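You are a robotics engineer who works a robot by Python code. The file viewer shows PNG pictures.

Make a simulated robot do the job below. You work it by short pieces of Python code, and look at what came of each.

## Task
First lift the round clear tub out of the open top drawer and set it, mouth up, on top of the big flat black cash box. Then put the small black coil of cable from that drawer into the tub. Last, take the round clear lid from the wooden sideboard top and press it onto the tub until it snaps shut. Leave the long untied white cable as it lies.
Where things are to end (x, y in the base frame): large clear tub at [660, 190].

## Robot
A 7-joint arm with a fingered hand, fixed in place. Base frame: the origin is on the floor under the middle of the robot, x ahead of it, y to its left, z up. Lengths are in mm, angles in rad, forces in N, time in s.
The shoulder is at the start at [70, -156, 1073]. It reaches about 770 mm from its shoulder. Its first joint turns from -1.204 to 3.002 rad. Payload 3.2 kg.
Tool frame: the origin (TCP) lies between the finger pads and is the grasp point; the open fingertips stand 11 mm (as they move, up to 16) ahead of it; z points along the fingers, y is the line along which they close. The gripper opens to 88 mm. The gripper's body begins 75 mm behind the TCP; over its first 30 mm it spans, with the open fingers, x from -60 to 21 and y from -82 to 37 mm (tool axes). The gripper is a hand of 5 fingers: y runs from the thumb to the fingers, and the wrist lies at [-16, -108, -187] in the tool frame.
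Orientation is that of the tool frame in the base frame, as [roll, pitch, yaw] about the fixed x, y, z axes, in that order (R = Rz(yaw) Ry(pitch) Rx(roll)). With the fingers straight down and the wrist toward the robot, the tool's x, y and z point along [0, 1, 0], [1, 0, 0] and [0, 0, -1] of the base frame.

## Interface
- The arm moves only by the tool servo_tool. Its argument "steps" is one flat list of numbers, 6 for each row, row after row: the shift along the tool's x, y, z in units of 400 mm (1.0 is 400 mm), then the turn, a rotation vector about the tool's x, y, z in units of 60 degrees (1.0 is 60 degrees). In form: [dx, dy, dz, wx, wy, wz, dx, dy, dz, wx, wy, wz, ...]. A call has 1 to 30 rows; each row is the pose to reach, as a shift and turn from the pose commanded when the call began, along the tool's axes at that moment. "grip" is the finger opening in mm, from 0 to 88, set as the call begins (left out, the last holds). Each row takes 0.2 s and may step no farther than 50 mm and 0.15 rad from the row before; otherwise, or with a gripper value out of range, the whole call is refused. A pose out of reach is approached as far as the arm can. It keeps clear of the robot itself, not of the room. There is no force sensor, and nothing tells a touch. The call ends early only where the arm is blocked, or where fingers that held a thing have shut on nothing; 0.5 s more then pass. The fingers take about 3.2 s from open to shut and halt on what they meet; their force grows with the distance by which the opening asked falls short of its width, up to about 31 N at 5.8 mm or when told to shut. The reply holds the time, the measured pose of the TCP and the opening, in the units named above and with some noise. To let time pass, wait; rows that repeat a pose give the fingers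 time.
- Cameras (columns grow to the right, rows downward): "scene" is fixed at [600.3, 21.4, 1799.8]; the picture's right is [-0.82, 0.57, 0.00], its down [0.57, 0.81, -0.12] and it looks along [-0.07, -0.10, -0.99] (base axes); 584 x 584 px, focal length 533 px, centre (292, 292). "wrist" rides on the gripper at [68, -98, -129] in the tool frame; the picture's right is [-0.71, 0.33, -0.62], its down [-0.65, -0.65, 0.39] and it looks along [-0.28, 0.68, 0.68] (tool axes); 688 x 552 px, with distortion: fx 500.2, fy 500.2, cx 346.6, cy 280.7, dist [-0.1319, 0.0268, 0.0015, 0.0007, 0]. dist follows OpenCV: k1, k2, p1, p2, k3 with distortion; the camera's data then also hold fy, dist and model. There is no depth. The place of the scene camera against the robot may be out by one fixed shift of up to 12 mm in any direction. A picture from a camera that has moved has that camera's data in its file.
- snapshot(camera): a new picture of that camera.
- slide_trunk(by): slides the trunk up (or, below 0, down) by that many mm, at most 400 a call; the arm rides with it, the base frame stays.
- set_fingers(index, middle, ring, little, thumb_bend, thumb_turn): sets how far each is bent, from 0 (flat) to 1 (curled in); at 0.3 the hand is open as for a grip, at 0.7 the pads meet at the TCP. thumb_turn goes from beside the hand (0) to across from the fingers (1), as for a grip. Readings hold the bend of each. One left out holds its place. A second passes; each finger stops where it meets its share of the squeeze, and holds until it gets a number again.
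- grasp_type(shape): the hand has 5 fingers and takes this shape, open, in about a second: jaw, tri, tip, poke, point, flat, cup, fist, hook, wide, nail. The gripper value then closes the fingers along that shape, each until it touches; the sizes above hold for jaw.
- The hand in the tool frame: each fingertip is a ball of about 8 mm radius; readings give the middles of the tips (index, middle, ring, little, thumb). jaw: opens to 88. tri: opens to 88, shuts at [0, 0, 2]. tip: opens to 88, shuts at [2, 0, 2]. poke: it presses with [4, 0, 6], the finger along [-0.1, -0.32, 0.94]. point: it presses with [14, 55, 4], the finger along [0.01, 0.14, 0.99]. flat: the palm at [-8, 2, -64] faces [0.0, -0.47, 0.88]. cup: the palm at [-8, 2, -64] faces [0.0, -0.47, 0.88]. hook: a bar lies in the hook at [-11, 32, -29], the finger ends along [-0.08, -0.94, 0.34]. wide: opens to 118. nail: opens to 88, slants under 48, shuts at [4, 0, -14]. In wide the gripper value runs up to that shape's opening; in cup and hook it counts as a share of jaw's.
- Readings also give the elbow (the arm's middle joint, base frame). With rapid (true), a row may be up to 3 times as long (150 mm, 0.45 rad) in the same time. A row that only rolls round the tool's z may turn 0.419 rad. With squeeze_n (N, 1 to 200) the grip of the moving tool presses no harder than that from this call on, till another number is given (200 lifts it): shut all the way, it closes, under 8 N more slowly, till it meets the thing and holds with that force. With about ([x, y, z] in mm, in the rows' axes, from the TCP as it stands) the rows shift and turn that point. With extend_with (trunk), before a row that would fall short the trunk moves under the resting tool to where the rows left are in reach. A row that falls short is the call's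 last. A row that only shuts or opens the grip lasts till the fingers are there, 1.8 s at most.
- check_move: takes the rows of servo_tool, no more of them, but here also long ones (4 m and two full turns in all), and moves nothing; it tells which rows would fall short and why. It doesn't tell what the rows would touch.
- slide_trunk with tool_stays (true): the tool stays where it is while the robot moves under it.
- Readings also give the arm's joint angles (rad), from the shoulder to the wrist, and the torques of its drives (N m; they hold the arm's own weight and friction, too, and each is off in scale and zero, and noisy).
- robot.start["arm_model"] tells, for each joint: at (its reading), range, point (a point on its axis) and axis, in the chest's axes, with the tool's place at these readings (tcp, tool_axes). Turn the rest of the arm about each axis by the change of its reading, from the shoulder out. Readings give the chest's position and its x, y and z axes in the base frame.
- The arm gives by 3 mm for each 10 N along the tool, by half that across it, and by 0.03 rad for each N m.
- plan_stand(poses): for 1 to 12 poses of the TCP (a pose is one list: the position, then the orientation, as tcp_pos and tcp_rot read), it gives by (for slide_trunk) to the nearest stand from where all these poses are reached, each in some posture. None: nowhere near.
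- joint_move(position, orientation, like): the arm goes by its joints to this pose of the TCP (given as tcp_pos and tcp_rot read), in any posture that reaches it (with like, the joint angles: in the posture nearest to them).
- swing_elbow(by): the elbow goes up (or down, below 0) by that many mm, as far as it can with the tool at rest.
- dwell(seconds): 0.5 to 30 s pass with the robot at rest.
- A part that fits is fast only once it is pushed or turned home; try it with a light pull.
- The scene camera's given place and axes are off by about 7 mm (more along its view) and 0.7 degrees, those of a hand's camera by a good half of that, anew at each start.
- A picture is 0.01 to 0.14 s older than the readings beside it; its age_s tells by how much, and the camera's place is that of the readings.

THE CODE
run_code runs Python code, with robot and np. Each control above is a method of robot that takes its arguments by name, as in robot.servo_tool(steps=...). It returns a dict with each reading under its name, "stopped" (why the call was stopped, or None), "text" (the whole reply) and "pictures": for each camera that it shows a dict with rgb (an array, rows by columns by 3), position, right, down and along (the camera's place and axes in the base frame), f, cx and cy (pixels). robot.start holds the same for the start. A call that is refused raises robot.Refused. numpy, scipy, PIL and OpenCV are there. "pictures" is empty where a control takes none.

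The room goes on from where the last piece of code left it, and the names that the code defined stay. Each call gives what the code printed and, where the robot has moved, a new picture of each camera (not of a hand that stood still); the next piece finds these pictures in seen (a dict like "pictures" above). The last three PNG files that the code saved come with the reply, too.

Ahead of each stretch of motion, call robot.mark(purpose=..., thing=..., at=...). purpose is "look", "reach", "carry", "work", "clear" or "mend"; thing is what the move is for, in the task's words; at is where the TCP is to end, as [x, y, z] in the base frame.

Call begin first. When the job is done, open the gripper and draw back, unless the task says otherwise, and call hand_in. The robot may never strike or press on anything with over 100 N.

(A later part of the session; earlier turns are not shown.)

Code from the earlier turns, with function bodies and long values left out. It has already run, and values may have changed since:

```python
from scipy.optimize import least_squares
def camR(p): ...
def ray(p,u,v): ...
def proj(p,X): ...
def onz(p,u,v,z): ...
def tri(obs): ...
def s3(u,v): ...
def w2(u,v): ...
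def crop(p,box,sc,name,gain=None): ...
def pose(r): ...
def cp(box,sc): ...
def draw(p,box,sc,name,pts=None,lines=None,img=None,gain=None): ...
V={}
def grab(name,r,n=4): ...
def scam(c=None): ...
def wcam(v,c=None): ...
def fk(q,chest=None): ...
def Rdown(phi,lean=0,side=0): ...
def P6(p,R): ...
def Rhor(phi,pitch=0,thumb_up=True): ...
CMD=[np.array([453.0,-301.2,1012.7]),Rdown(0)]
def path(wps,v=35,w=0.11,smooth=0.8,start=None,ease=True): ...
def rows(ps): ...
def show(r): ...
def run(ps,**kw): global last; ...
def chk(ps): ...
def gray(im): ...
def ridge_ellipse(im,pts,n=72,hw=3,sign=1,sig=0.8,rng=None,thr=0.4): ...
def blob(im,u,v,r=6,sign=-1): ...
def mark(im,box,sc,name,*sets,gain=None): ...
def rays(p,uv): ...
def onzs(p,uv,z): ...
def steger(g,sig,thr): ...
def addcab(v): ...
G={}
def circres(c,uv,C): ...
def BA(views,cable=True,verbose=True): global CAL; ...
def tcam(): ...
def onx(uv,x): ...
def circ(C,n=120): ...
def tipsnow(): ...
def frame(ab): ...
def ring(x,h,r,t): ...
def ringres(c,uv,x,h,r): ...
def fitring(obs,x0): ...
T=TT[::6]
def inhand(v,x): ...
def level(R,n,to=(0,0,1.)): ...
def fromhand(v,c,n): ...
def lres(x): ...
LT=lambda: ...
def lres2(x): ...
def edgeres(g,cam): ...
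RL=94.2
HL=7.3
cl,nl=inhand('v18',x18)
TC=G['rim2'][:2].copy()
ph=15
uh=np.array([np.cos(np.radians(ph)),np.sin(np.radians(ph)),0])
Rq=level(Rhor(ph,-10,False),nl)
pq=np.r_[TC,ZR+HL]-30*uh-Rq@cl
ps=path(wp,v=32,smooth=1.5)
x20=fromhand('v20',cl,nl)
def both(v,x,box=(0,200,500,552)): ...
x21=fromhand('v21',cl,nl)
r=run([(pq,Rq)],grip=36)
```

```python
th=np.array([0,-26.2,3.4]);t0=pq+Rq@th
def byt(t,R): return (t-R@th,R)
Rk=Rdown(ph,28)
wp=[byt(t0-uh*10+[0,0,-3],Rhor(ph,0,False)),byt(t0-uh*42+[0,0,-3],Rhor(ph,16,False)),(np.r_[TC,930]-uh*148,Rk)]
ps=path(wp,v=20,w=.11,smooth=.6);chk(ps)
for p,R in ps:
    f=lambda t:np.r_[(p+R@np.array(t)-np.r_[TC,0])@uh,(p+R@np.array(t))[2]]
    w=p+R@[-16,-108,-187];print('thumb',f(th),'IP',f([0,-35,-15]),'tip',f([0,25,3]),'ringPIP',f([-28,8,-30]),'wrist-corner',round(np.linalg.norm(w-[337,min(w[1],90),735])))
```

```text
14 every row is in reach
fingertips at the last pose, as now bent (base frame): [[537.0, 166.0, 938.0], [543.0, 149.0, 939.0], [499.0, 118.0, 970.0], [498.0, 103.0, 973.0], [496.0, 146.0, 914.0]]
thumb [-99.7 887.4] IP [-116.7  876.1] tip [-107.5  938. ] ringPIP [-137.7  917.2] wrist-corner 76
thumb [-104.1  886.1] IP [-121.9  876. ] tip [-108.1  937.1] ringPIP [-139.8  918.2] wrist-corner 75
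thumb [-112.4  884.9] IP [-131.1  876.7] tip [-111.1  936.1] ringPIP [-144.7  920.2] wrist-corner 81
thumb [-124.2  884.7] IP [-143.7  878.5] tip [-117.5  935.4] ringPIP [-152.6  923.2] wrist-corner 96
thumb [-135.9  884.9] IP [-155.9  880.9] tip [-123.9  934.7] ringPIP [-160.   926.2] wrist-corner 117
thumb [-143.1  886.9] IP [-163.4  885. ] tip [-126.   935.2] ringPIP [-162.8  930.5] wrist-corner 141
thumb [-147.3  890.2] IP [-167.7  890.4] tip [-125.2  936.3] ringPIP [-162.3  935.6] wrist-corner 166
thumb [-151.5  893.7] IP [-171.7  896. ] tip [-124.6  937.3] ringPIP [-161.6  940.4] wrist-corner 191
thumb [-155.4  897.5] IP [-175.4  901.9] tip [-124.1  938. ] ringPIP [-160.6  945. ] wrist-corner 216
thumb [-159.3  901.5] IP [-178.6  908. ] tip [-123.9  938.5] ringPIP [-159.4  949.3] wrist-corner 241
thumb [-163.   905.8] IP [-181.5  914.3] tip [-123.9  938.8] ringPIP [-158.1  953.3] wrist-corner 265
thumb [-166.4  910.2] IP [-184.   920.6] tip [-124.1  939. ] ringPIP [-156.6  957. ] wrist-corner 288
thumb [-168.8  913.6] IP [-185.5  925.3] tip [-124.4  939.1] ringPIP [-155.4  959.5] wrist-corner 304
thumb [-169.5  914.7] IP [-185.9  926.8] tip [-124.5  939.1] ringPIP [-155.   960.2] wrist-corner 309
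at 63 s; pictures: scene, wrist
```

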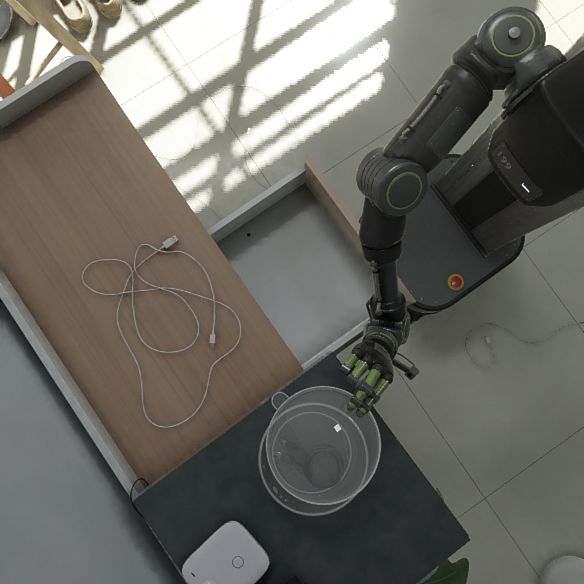

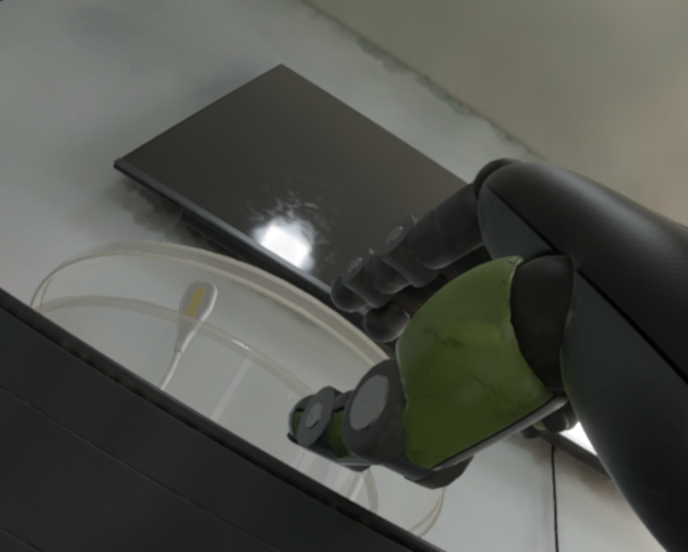

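```python
robot.mark(purpose='clear',thing='round clear lid',at=[float(x) for x in ps[-1][0]])
r=run(ps)
robot.mark(purpose='reach',thing='round clear lid',at=[float(x) for x in np.r_[TC,903]-uh*130])
r=robot.grasp_type(shape='poke');show(r)
grab('v23',r);print(tipsnow())
draw(wcam('v23'),(0,0,688,552),2,'a.png',None,[circ(G['rim2'])],img=V['v23']['w'],gain=.5)
crop(V['v23']['s'],(240,350,420,530),8,'b.png');
```

```text
stopped None t 66.2 pos [517. 152. 930.] err [0.6 0.1 0. ] roterr(mrad) [-0.7 -1.1  3.4] open 34.8
 q [1.813, 0.309, 1.325, 1.906, 0.55, 1.22, -1.471] tau [13.27, 1.47, 7.38, -0.98, -0.58, 0.05, -0.1] elbow [309.8, -207.7, 1111.8] chest [1.0, -0.7, 1056.9]
 bend [0.54, 0.54, 0.96, 0.97, 0.54, 1.0] tips [[8.7, 24.9, 3.0], [-8.5, 25.7, 3.2], [-28.2, -4.5, -48.8], [-43.0, -7.2, -53.0], [0.3, -27.0, 2.7]]
stopped None t 67.8 pos [517.5 151.7 930.3] err [ 1.1 -0.2  0.3] roterr(mrad) [-0.7 -1.1  3.4] open 0.2
 q [1.813, 0.311, 1.326, 1.906, 0.552, 1.216, -1.473] tau [13.18, 0.99, 7.29, -0.66, -0.61, 0.18, -0.05] elbow [309.5, -206.9, 1109.1] chest [1.0, -0.7, 1056.9]
 bend [0.69, 0.92, 0.93, 0.92, 0.54, 0.91] tips [[2.8, 9.0, 1.2], [-9.4, 0.0, -38.1], [-28.4, -4.1, -43.7], [-45.4, -6.6, -47.3], [12.7, -0.9, -30.8]]
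[[  3.    9.1   1.4]
 [-10.6  -0.2 -37.5]
 [-28.5  -4.3 -44.2]
 [-45.1  -6.9 -46.7]
 [ 12.4  -0.7 -29.8]]
at 68 s; pictures: scene, wrist, a.png, b.png
```

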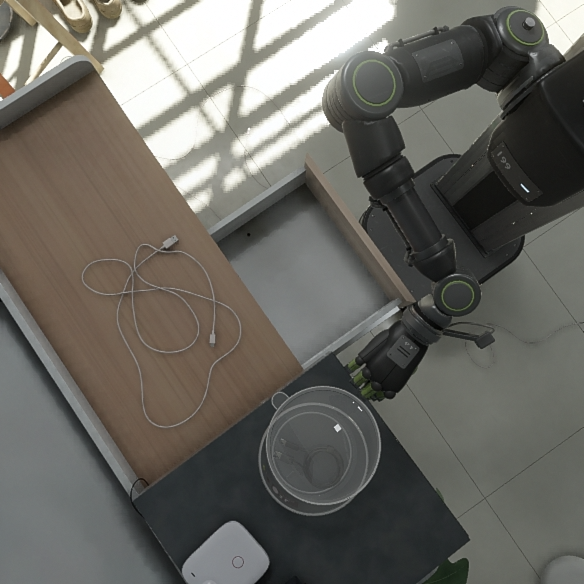

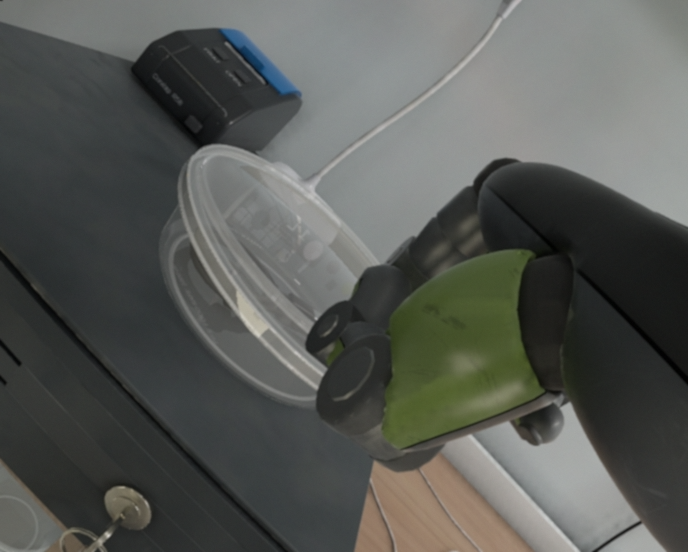

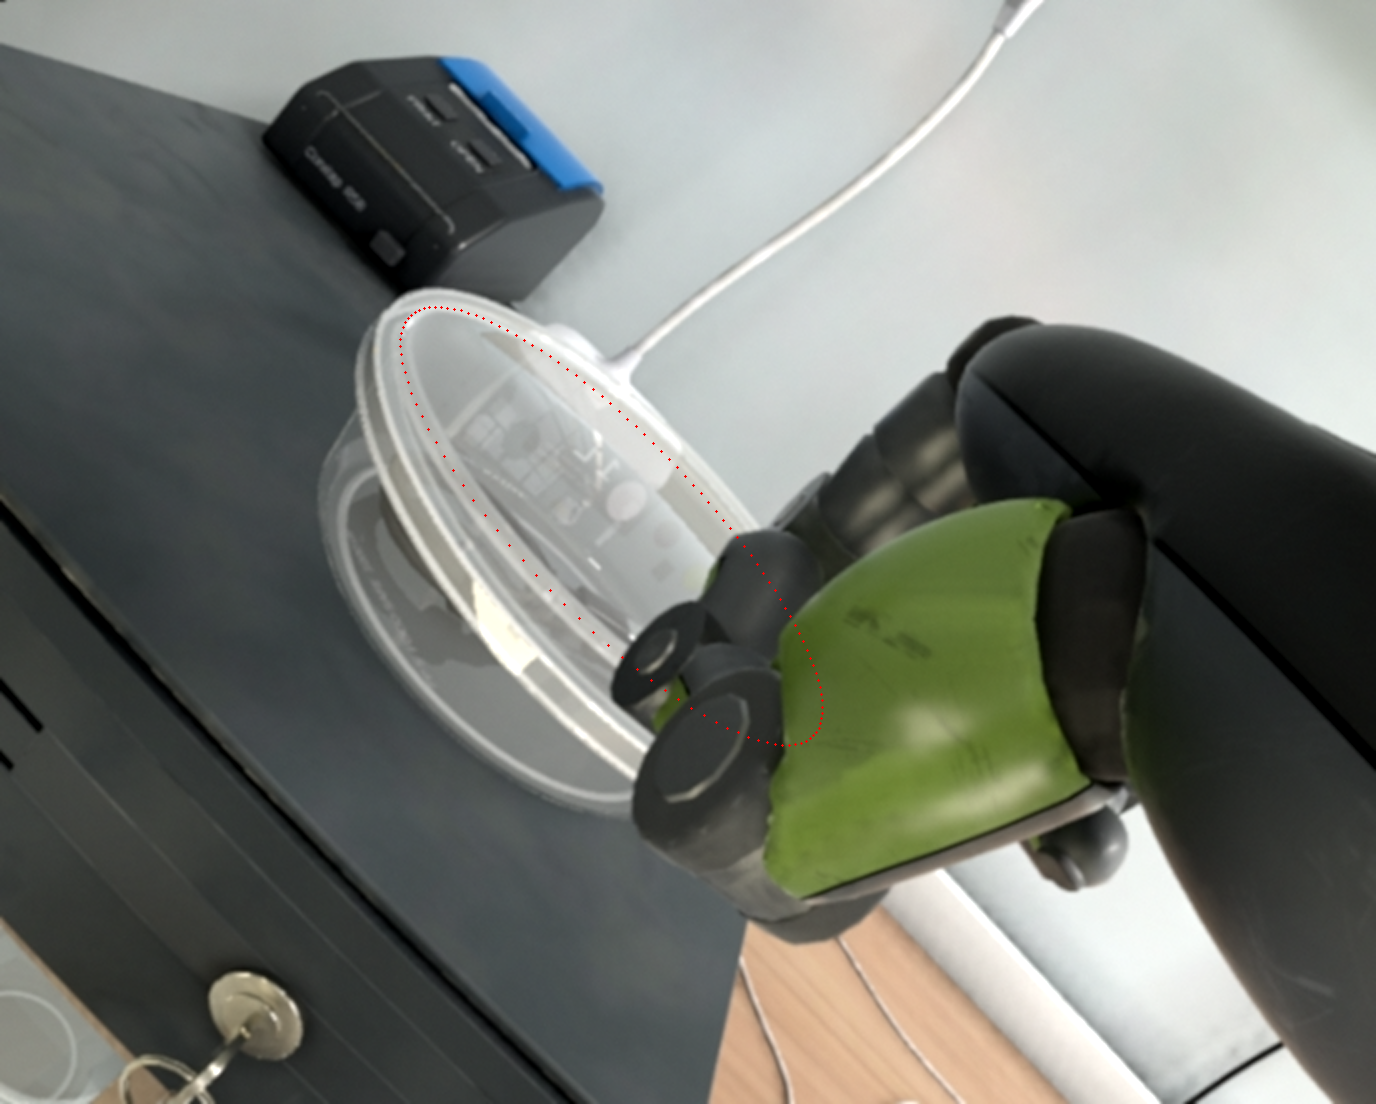

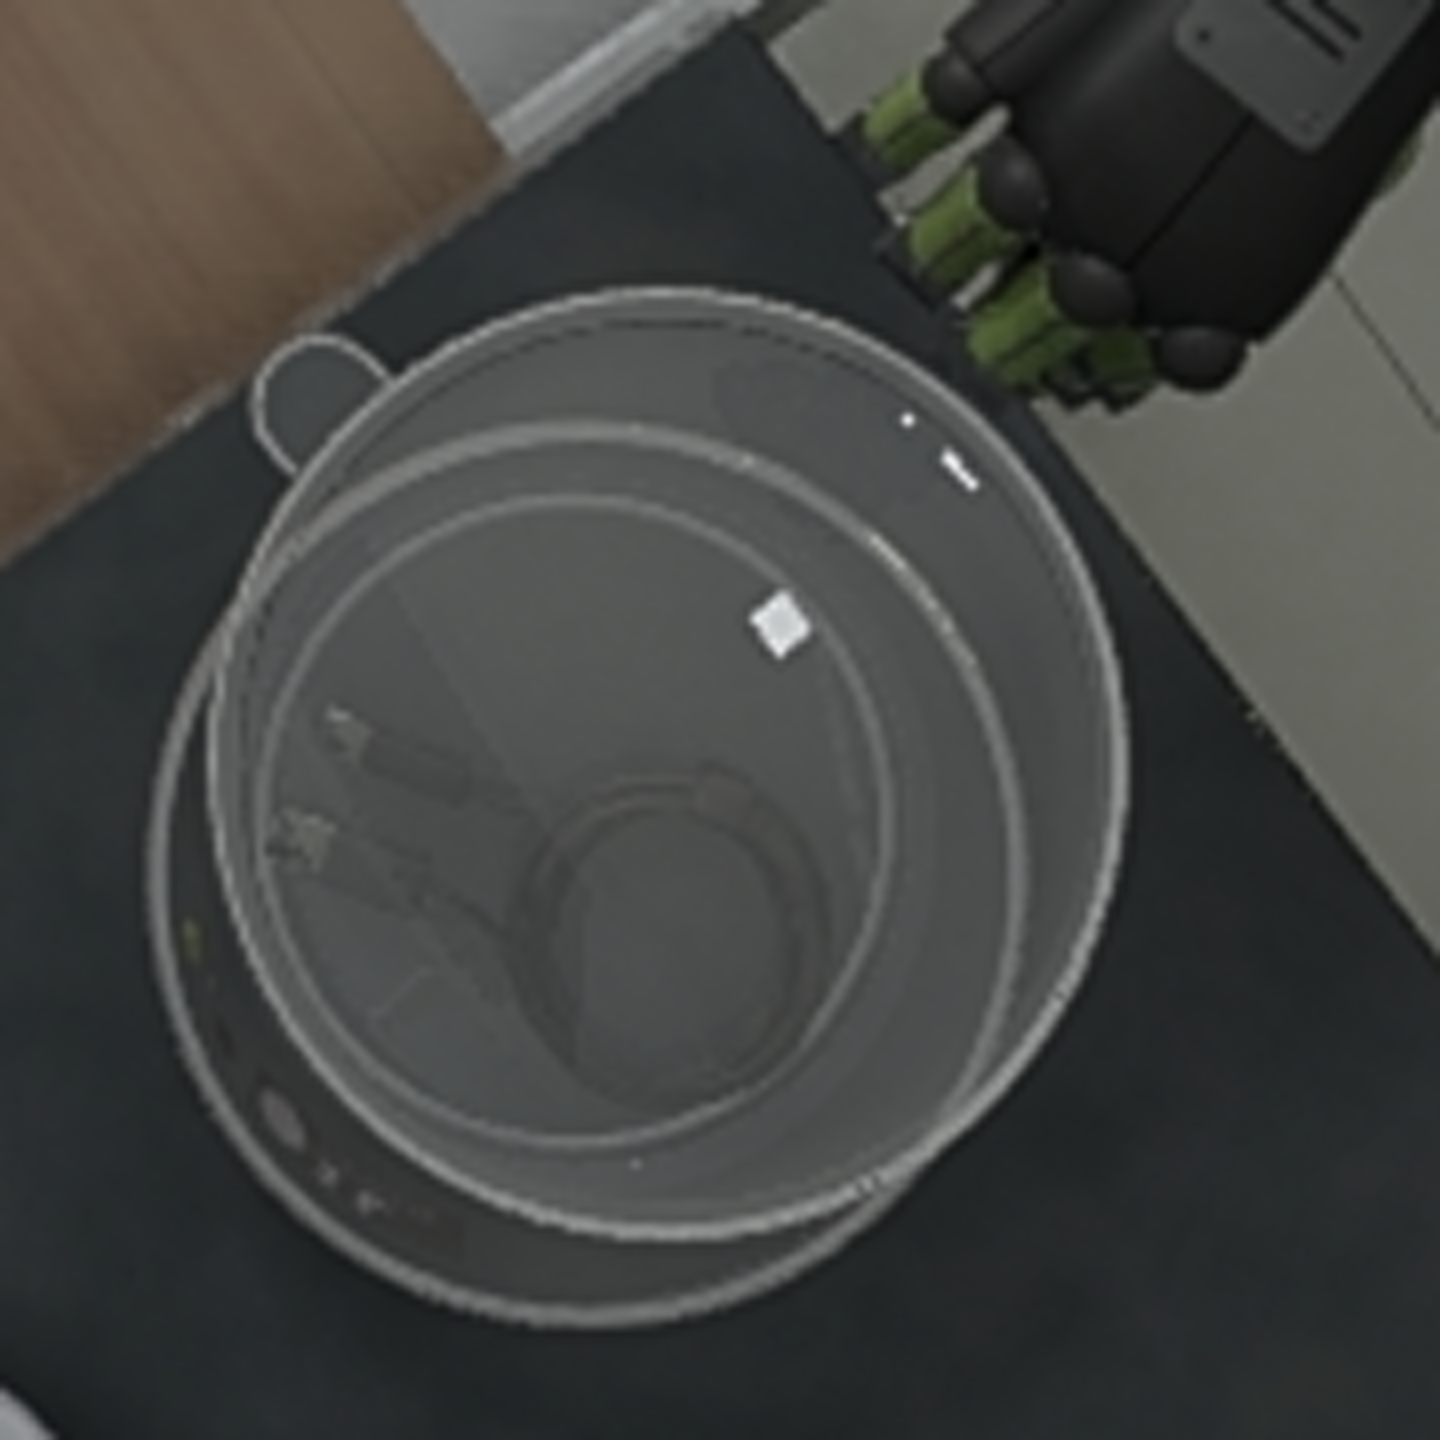

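```python
kS=cp((240,350),8)
def lidS(v,pts,rng=None): return ridge_ellipse(V[v]['s'],[kS(*x) for x in pts],hw=1.2,sig=.5,rng=rng)
q=lidS('v23',[(212,765),(1121,765),(667,291),(667,1232),(345,430),(990,430),(990,1095),(345,1095)])
tW=[w2(*x) for x in[(374,380),(400,460),(452,545),(540,652),(640,735),(440,290),(680,445),(745,515)]]
bW=[w2(*x) for x in[(361,400),(385,478),(440,575),(520,672),(625,770)]]
x23=fitring([(scam(),q,-HL/2,RL-.6,.5),(wcam('v23'),tW,-.5,RL-.6,1.5),(wcam('v23'),bW,-HL,RL-.6,1.5)],x21)
d=TC-x23[:2];print(d,np.linalg.norm(d),np.degrees(np.arctan2(d[1],d[0])));print(ring(x23,-HL/2,RL,np.array([np.arctan2(-d[1],-d[0])])))
both('v23',x23,(130,120,430,440))
```

```text
centre [632.  180.2 912.4] tilt deg [ 1.2 -3. ] sd [0.2 0.2 0.5] [0.4 0.3] rms 0.42856850225840637
[27.3  9.9] 29.042978118789787 19.963688903828743
[[543.8 148.2 903.4]]
at 68 s; pictures: a.png, b.png
```

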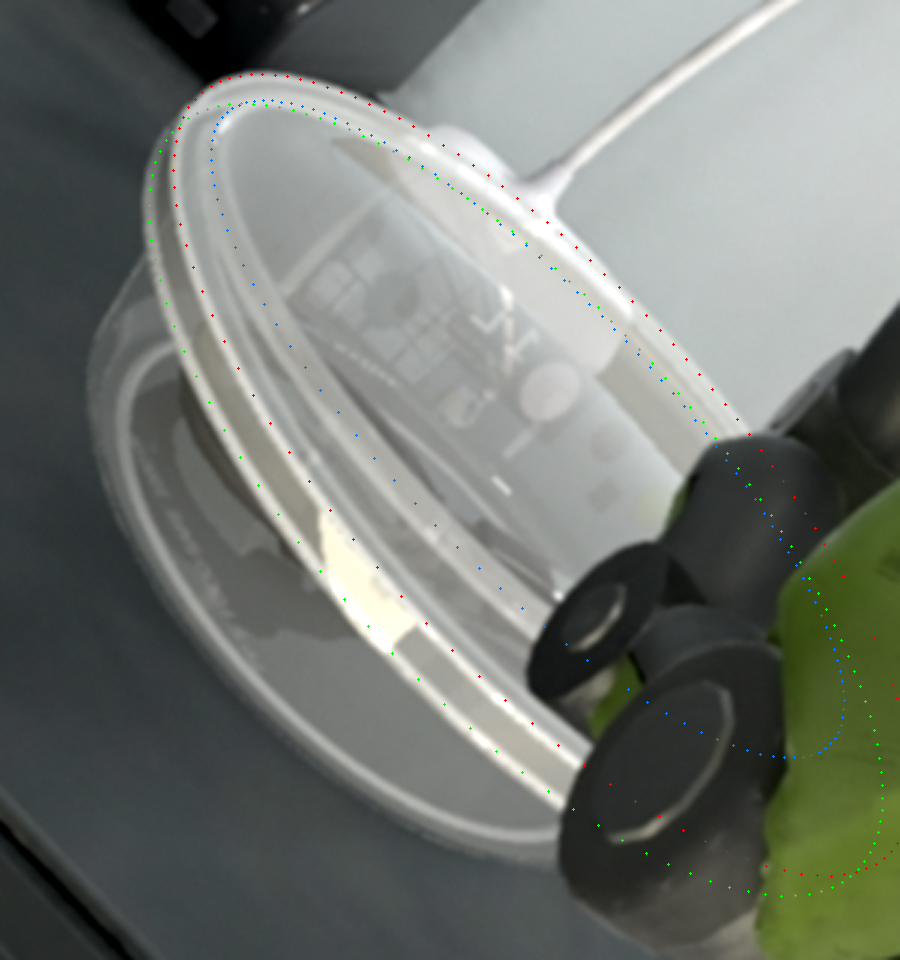

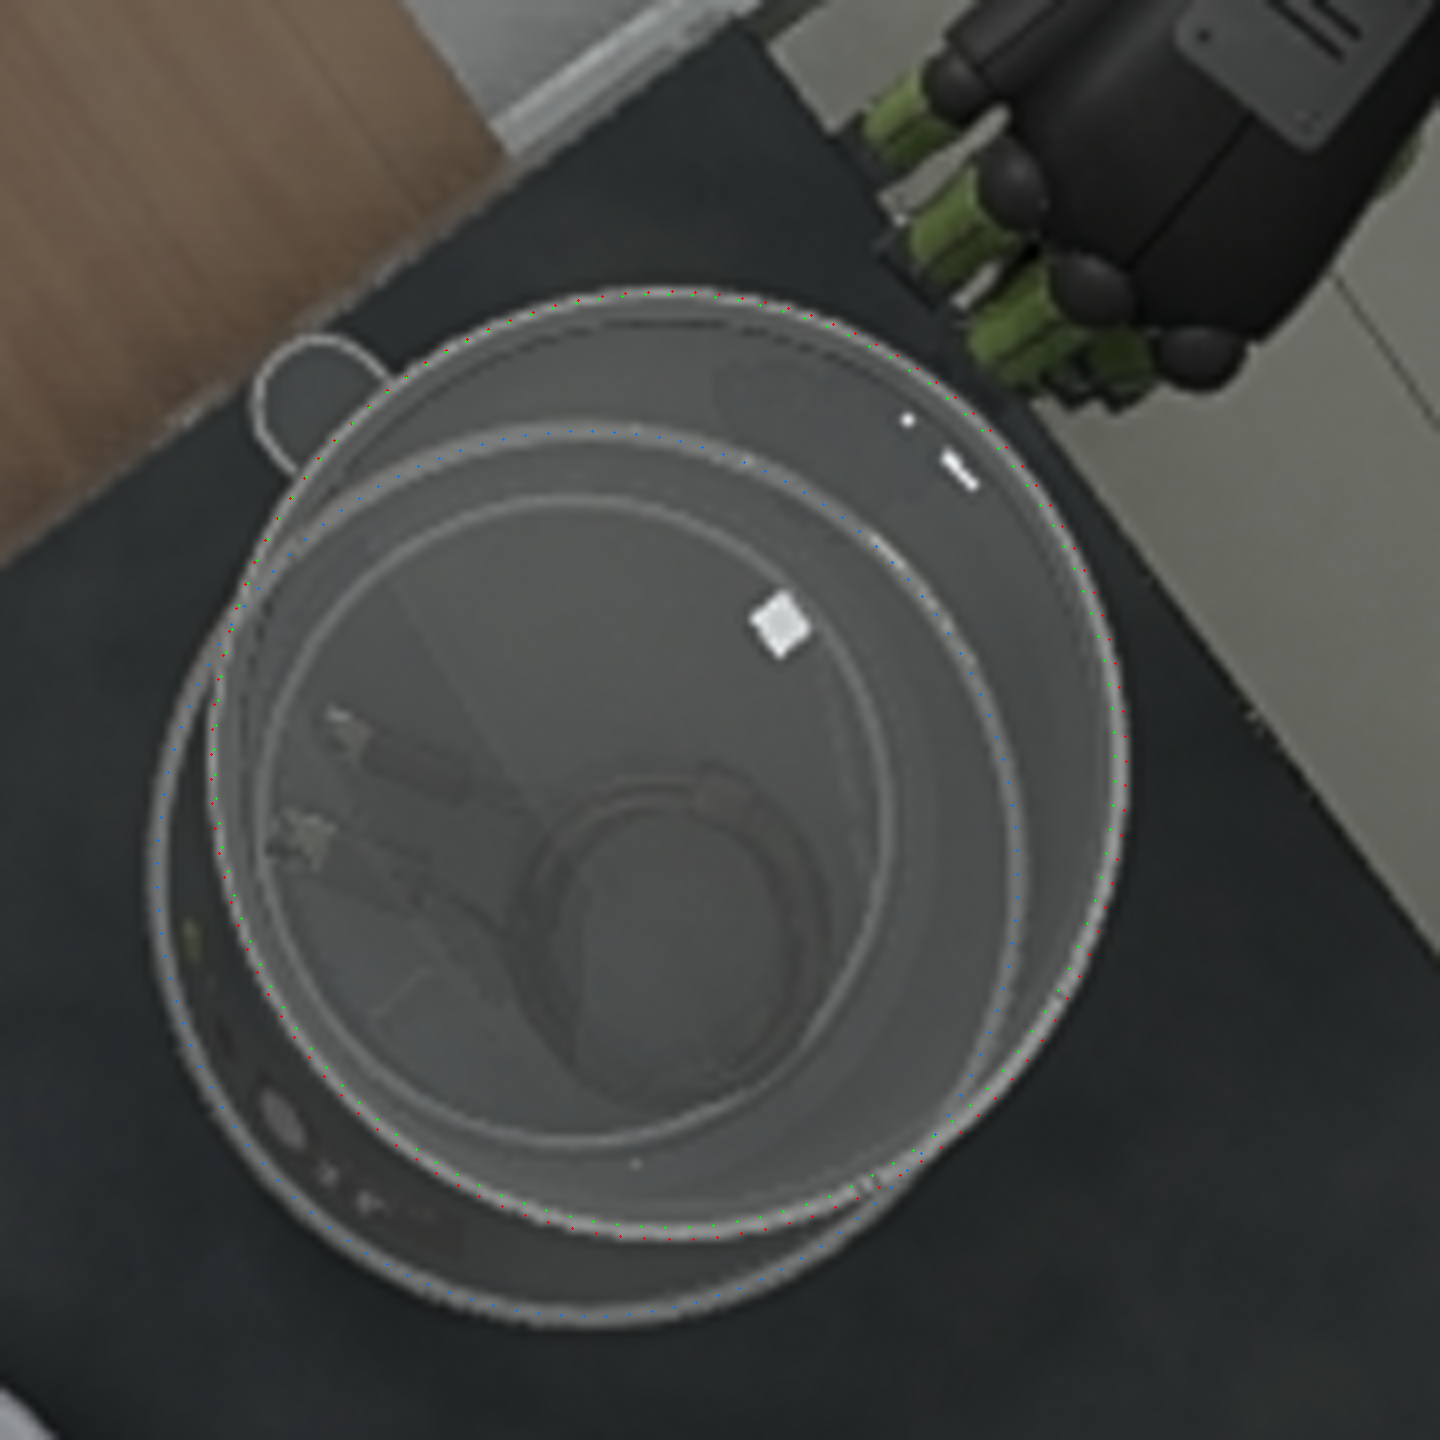

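```python
ph=20;uh=np.array([np.cos(np.radians(ph)),np.sin(np.radians(ph)),0]);lh=np.cross([0,0,1],uh)
Rk=Rdown(ph,28);ix=np.array([3,9,1.3])
def byi(s,z,l=0,R=None,c=None):
    R=Rk if R is None else R; c=TC if c is None else c
    return (np.r_[c,z]+uh*s+lh*l-R@ix,R)
ps=path([byi(-141,910),byi(-136,903.5)],v=10)
robot.mark(purpose='work',thing='round clear lid',at=[float(x) for x in byi(-102,904)[0]])
ps+=[byi(s,903.5+(s+131)*.04) for s in(-132,-128,-124,-120,-116,-112,-110)]
r=run(ps)
grab('v24',r)
x=x23.copy();x[:2]+=uh[:2]*21
both('v24',x,(130,100,430,460))
```

```text
stopped None t 70.7 pos [549.9 146.2 901.2] err [ 1.  -0.6 -0.1] roterr(mrad) [ 1.2 -0.5  1.1] open 0.2
 q [1.752, 0.351, 1.267, 1.808, 0.464, 1.005, -1.517] tau [13.25, -0.3, 7.3, -0.54, -0.57, 0.01, -0.05] elbow [310.8, -216.7, 1095.0] chest [1.0, -0.8, 1057.1]
 bend [0.72, 0.93, 0.95, 0.96, 0.52, 1.0] tips [[3.8, 3.0, -0.3], [-10.5, -1.3, -39.8], [-27.8, -4.1, -46.3], [-42.7, -6.6, -51.8], [5.8, -4.8, -35.2]]
at 71 s; pictures: scene, wrist, a.png, b.png
```

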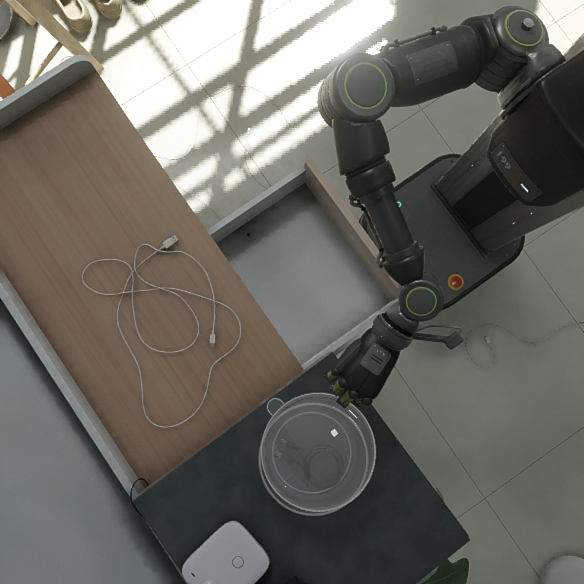

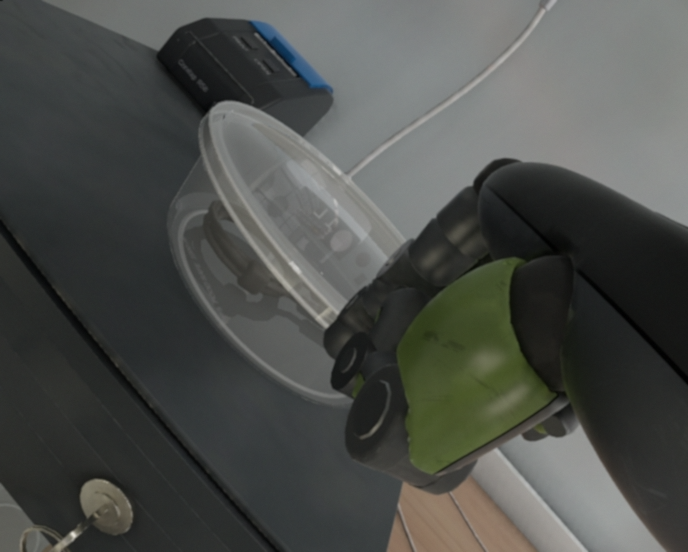

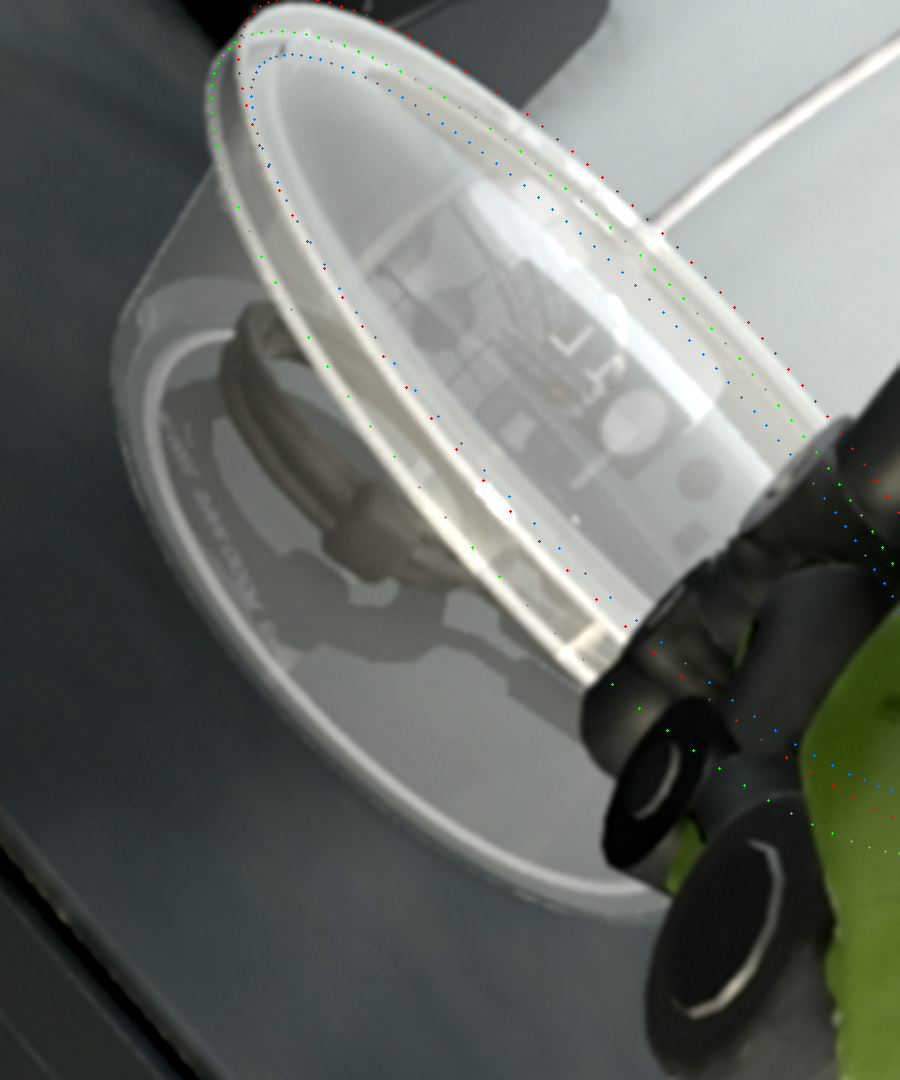

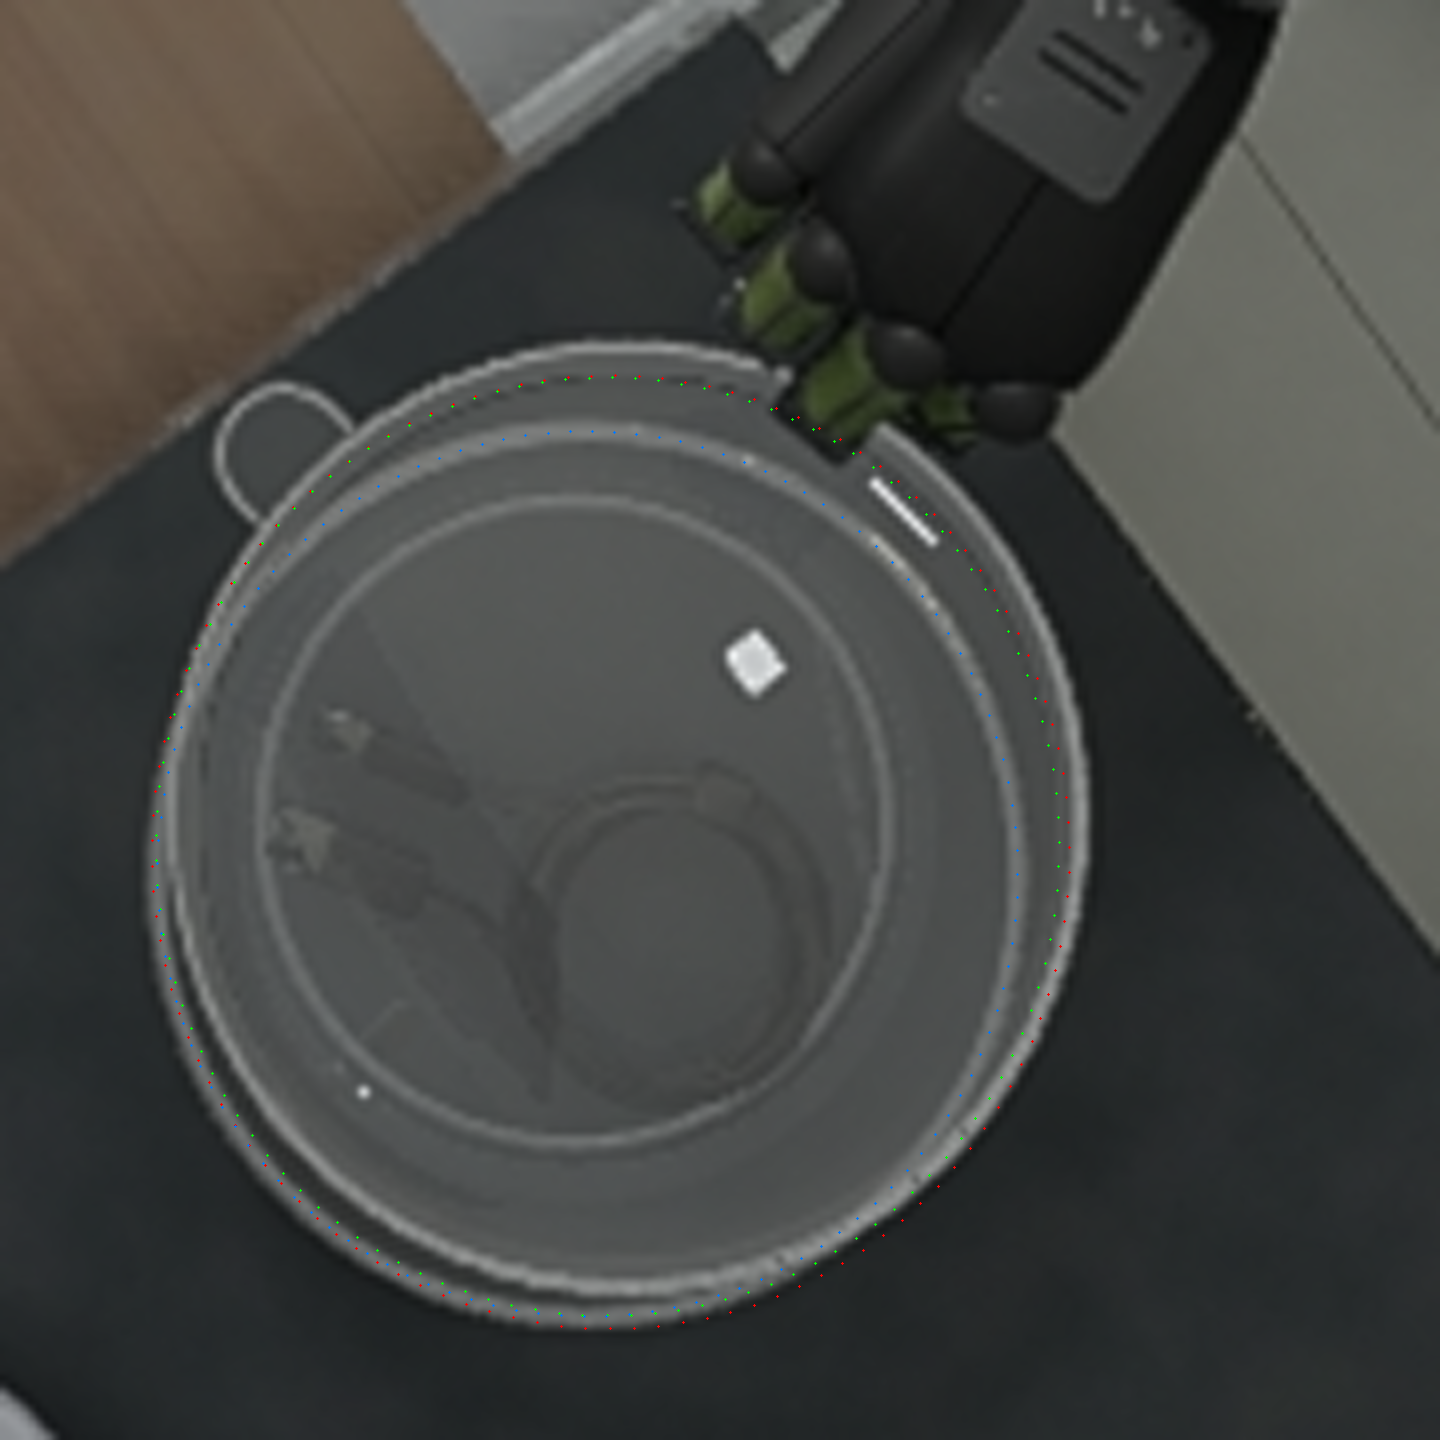

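```python
print(tipsnow())
q=lidS('v24',[(171,818),(1081,818),(626,346),(626,1288),(305,485),(948,485),(948,1150),(305,1150)])
k=cp((130,100),3)
tW=[k(*x) for x in[(243,100),(280,215),(360,345),(450,470),(610,632),(300,6),(470,78),(650,232),(800,392)]]
bW=[k(*x) for x in[(213,120),(245,240),(320,365),(420,495),(570,668)]]
x24=fitring([(scam(),q,-HL/2,RL-.6,.5),(wcam('v24'),tW,-.5,RL-.6,1.5),(wcam('v24'),bW,-HL,RL-.6,1.5)],x23)
d=TC-x24[:2];print(d,np.linalg.norm(d),np.degrees(np.arctan2(d[1],d[0])));print(ring(x24,-HL/2,RL,np.array([np.arctan2(-d[1],-d[0])])))
def tubS(v,c0=None):
    c0=TC if c0 is None else c0
    C=np.r_[c0,G['bot2'][2:]];q=ridge_ellipse(V[v]['s'],proj(scam(),circ(C,12)),hw=2.5,sig=.5)
    return least_squares(lambda c:circres(scam(),q,np.r_[c,C[2:]]),c0,loss='soft_l1',f_scale=.3).x
print(tubS('v24'))
p,R=pose(r);t=p+R@np.array(r['fingertips'][0]);print('tip',t,(t[:2]-x24[:2])@uh[:2],(t[:2]-x24[:2])@lh[:2])
```

```text
[[  3.6   3.   -0.4]
 [ -9.7  -1.3 -38.9]
 [-27.9  -3.9 -45.9]
 [-43.   -7.3 -51.2]
 [  5.5  -4.9 -34. ]]
centre [645.2 184.1 912.9] tilt deg [ 1.5 -2.6] sd [0.2 0.2 0.4] [0.4 0.2] rms 0.4041921600705441
[14.2  6.1] 15.406043342521444 23.25651427637055
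[[558.9 147.  904.3]]
[659.4 190. ]
tip [551.  150.6 902.9] -99.97920657694623 0.7951342213195547
at 71 s; pictures: scene, wrist
```

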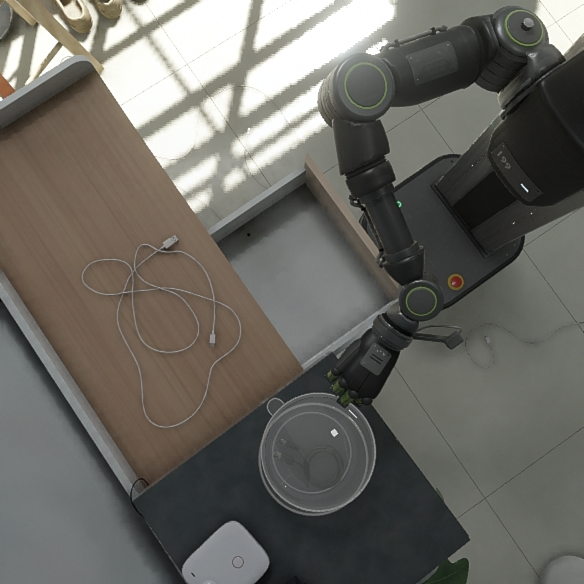

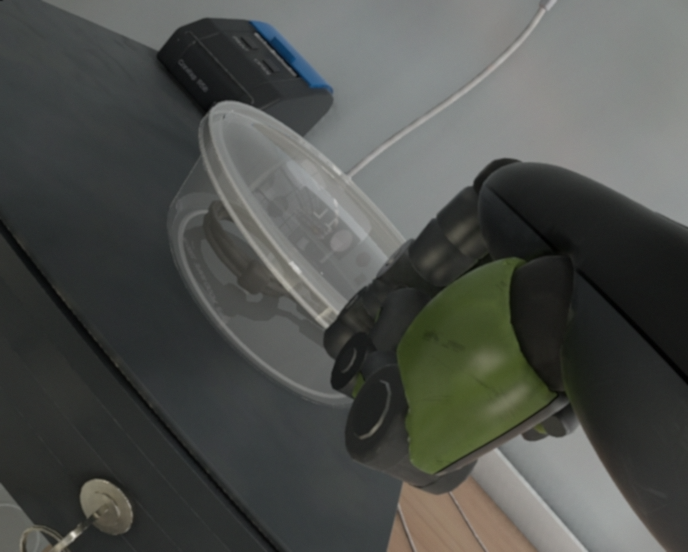

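```python
ix=np.array([3.7,3,-.3])
p0=CMD[0].copy();u2=np.array([np.cos(np.radians(22)),np.sin(np.radians(22)),.07])
robot.mark(purpose='work',thing='round clear lid',at=[float(x) for x in p0+u2*16])
r=run([(p0+u2*s,Rk) for s in(2,5,8,11,13.5,15,16)])
grab('v25',r)
x=np.r_[TC,908,0,0]
both('v25',x,(130,80,430,460));print(tubS('v25'))
crop(V['v25']['w'],(150,80,430,380),5,'c.png',.5);
```

```text
stopped None t 72.4 pos [564.2 152.2 901.6] err [ 0.4 -0.6 -0.8] roterr(mrad) [ 1.2 -0.5  1.1] open 0.2
 q [1.749, 0.312, 1.267, 1.728, 0.483, 0.967, -1.536] tau [14.3, -0.28, 7.42, -0.72, -0.57, 0.13, -0.03] elbow [311.2, -208.9, 1093.6] chest [1.1, -0.7, 1057.1]
 bend [0.72, 0.93, 0.95, 0.96, 0.51, 1.0] tips [[5.0, 2.7, -0.7], [-10.5, -1.3, -39.8], [-27.8, -4.1, -46.3], [-42.7, -6.6, -51.8], [5.8, -4.8, -35.2]]
[659.4 190. ]
at 72 s; pictures: scene, wrist, a.png, b.png, c.png
```

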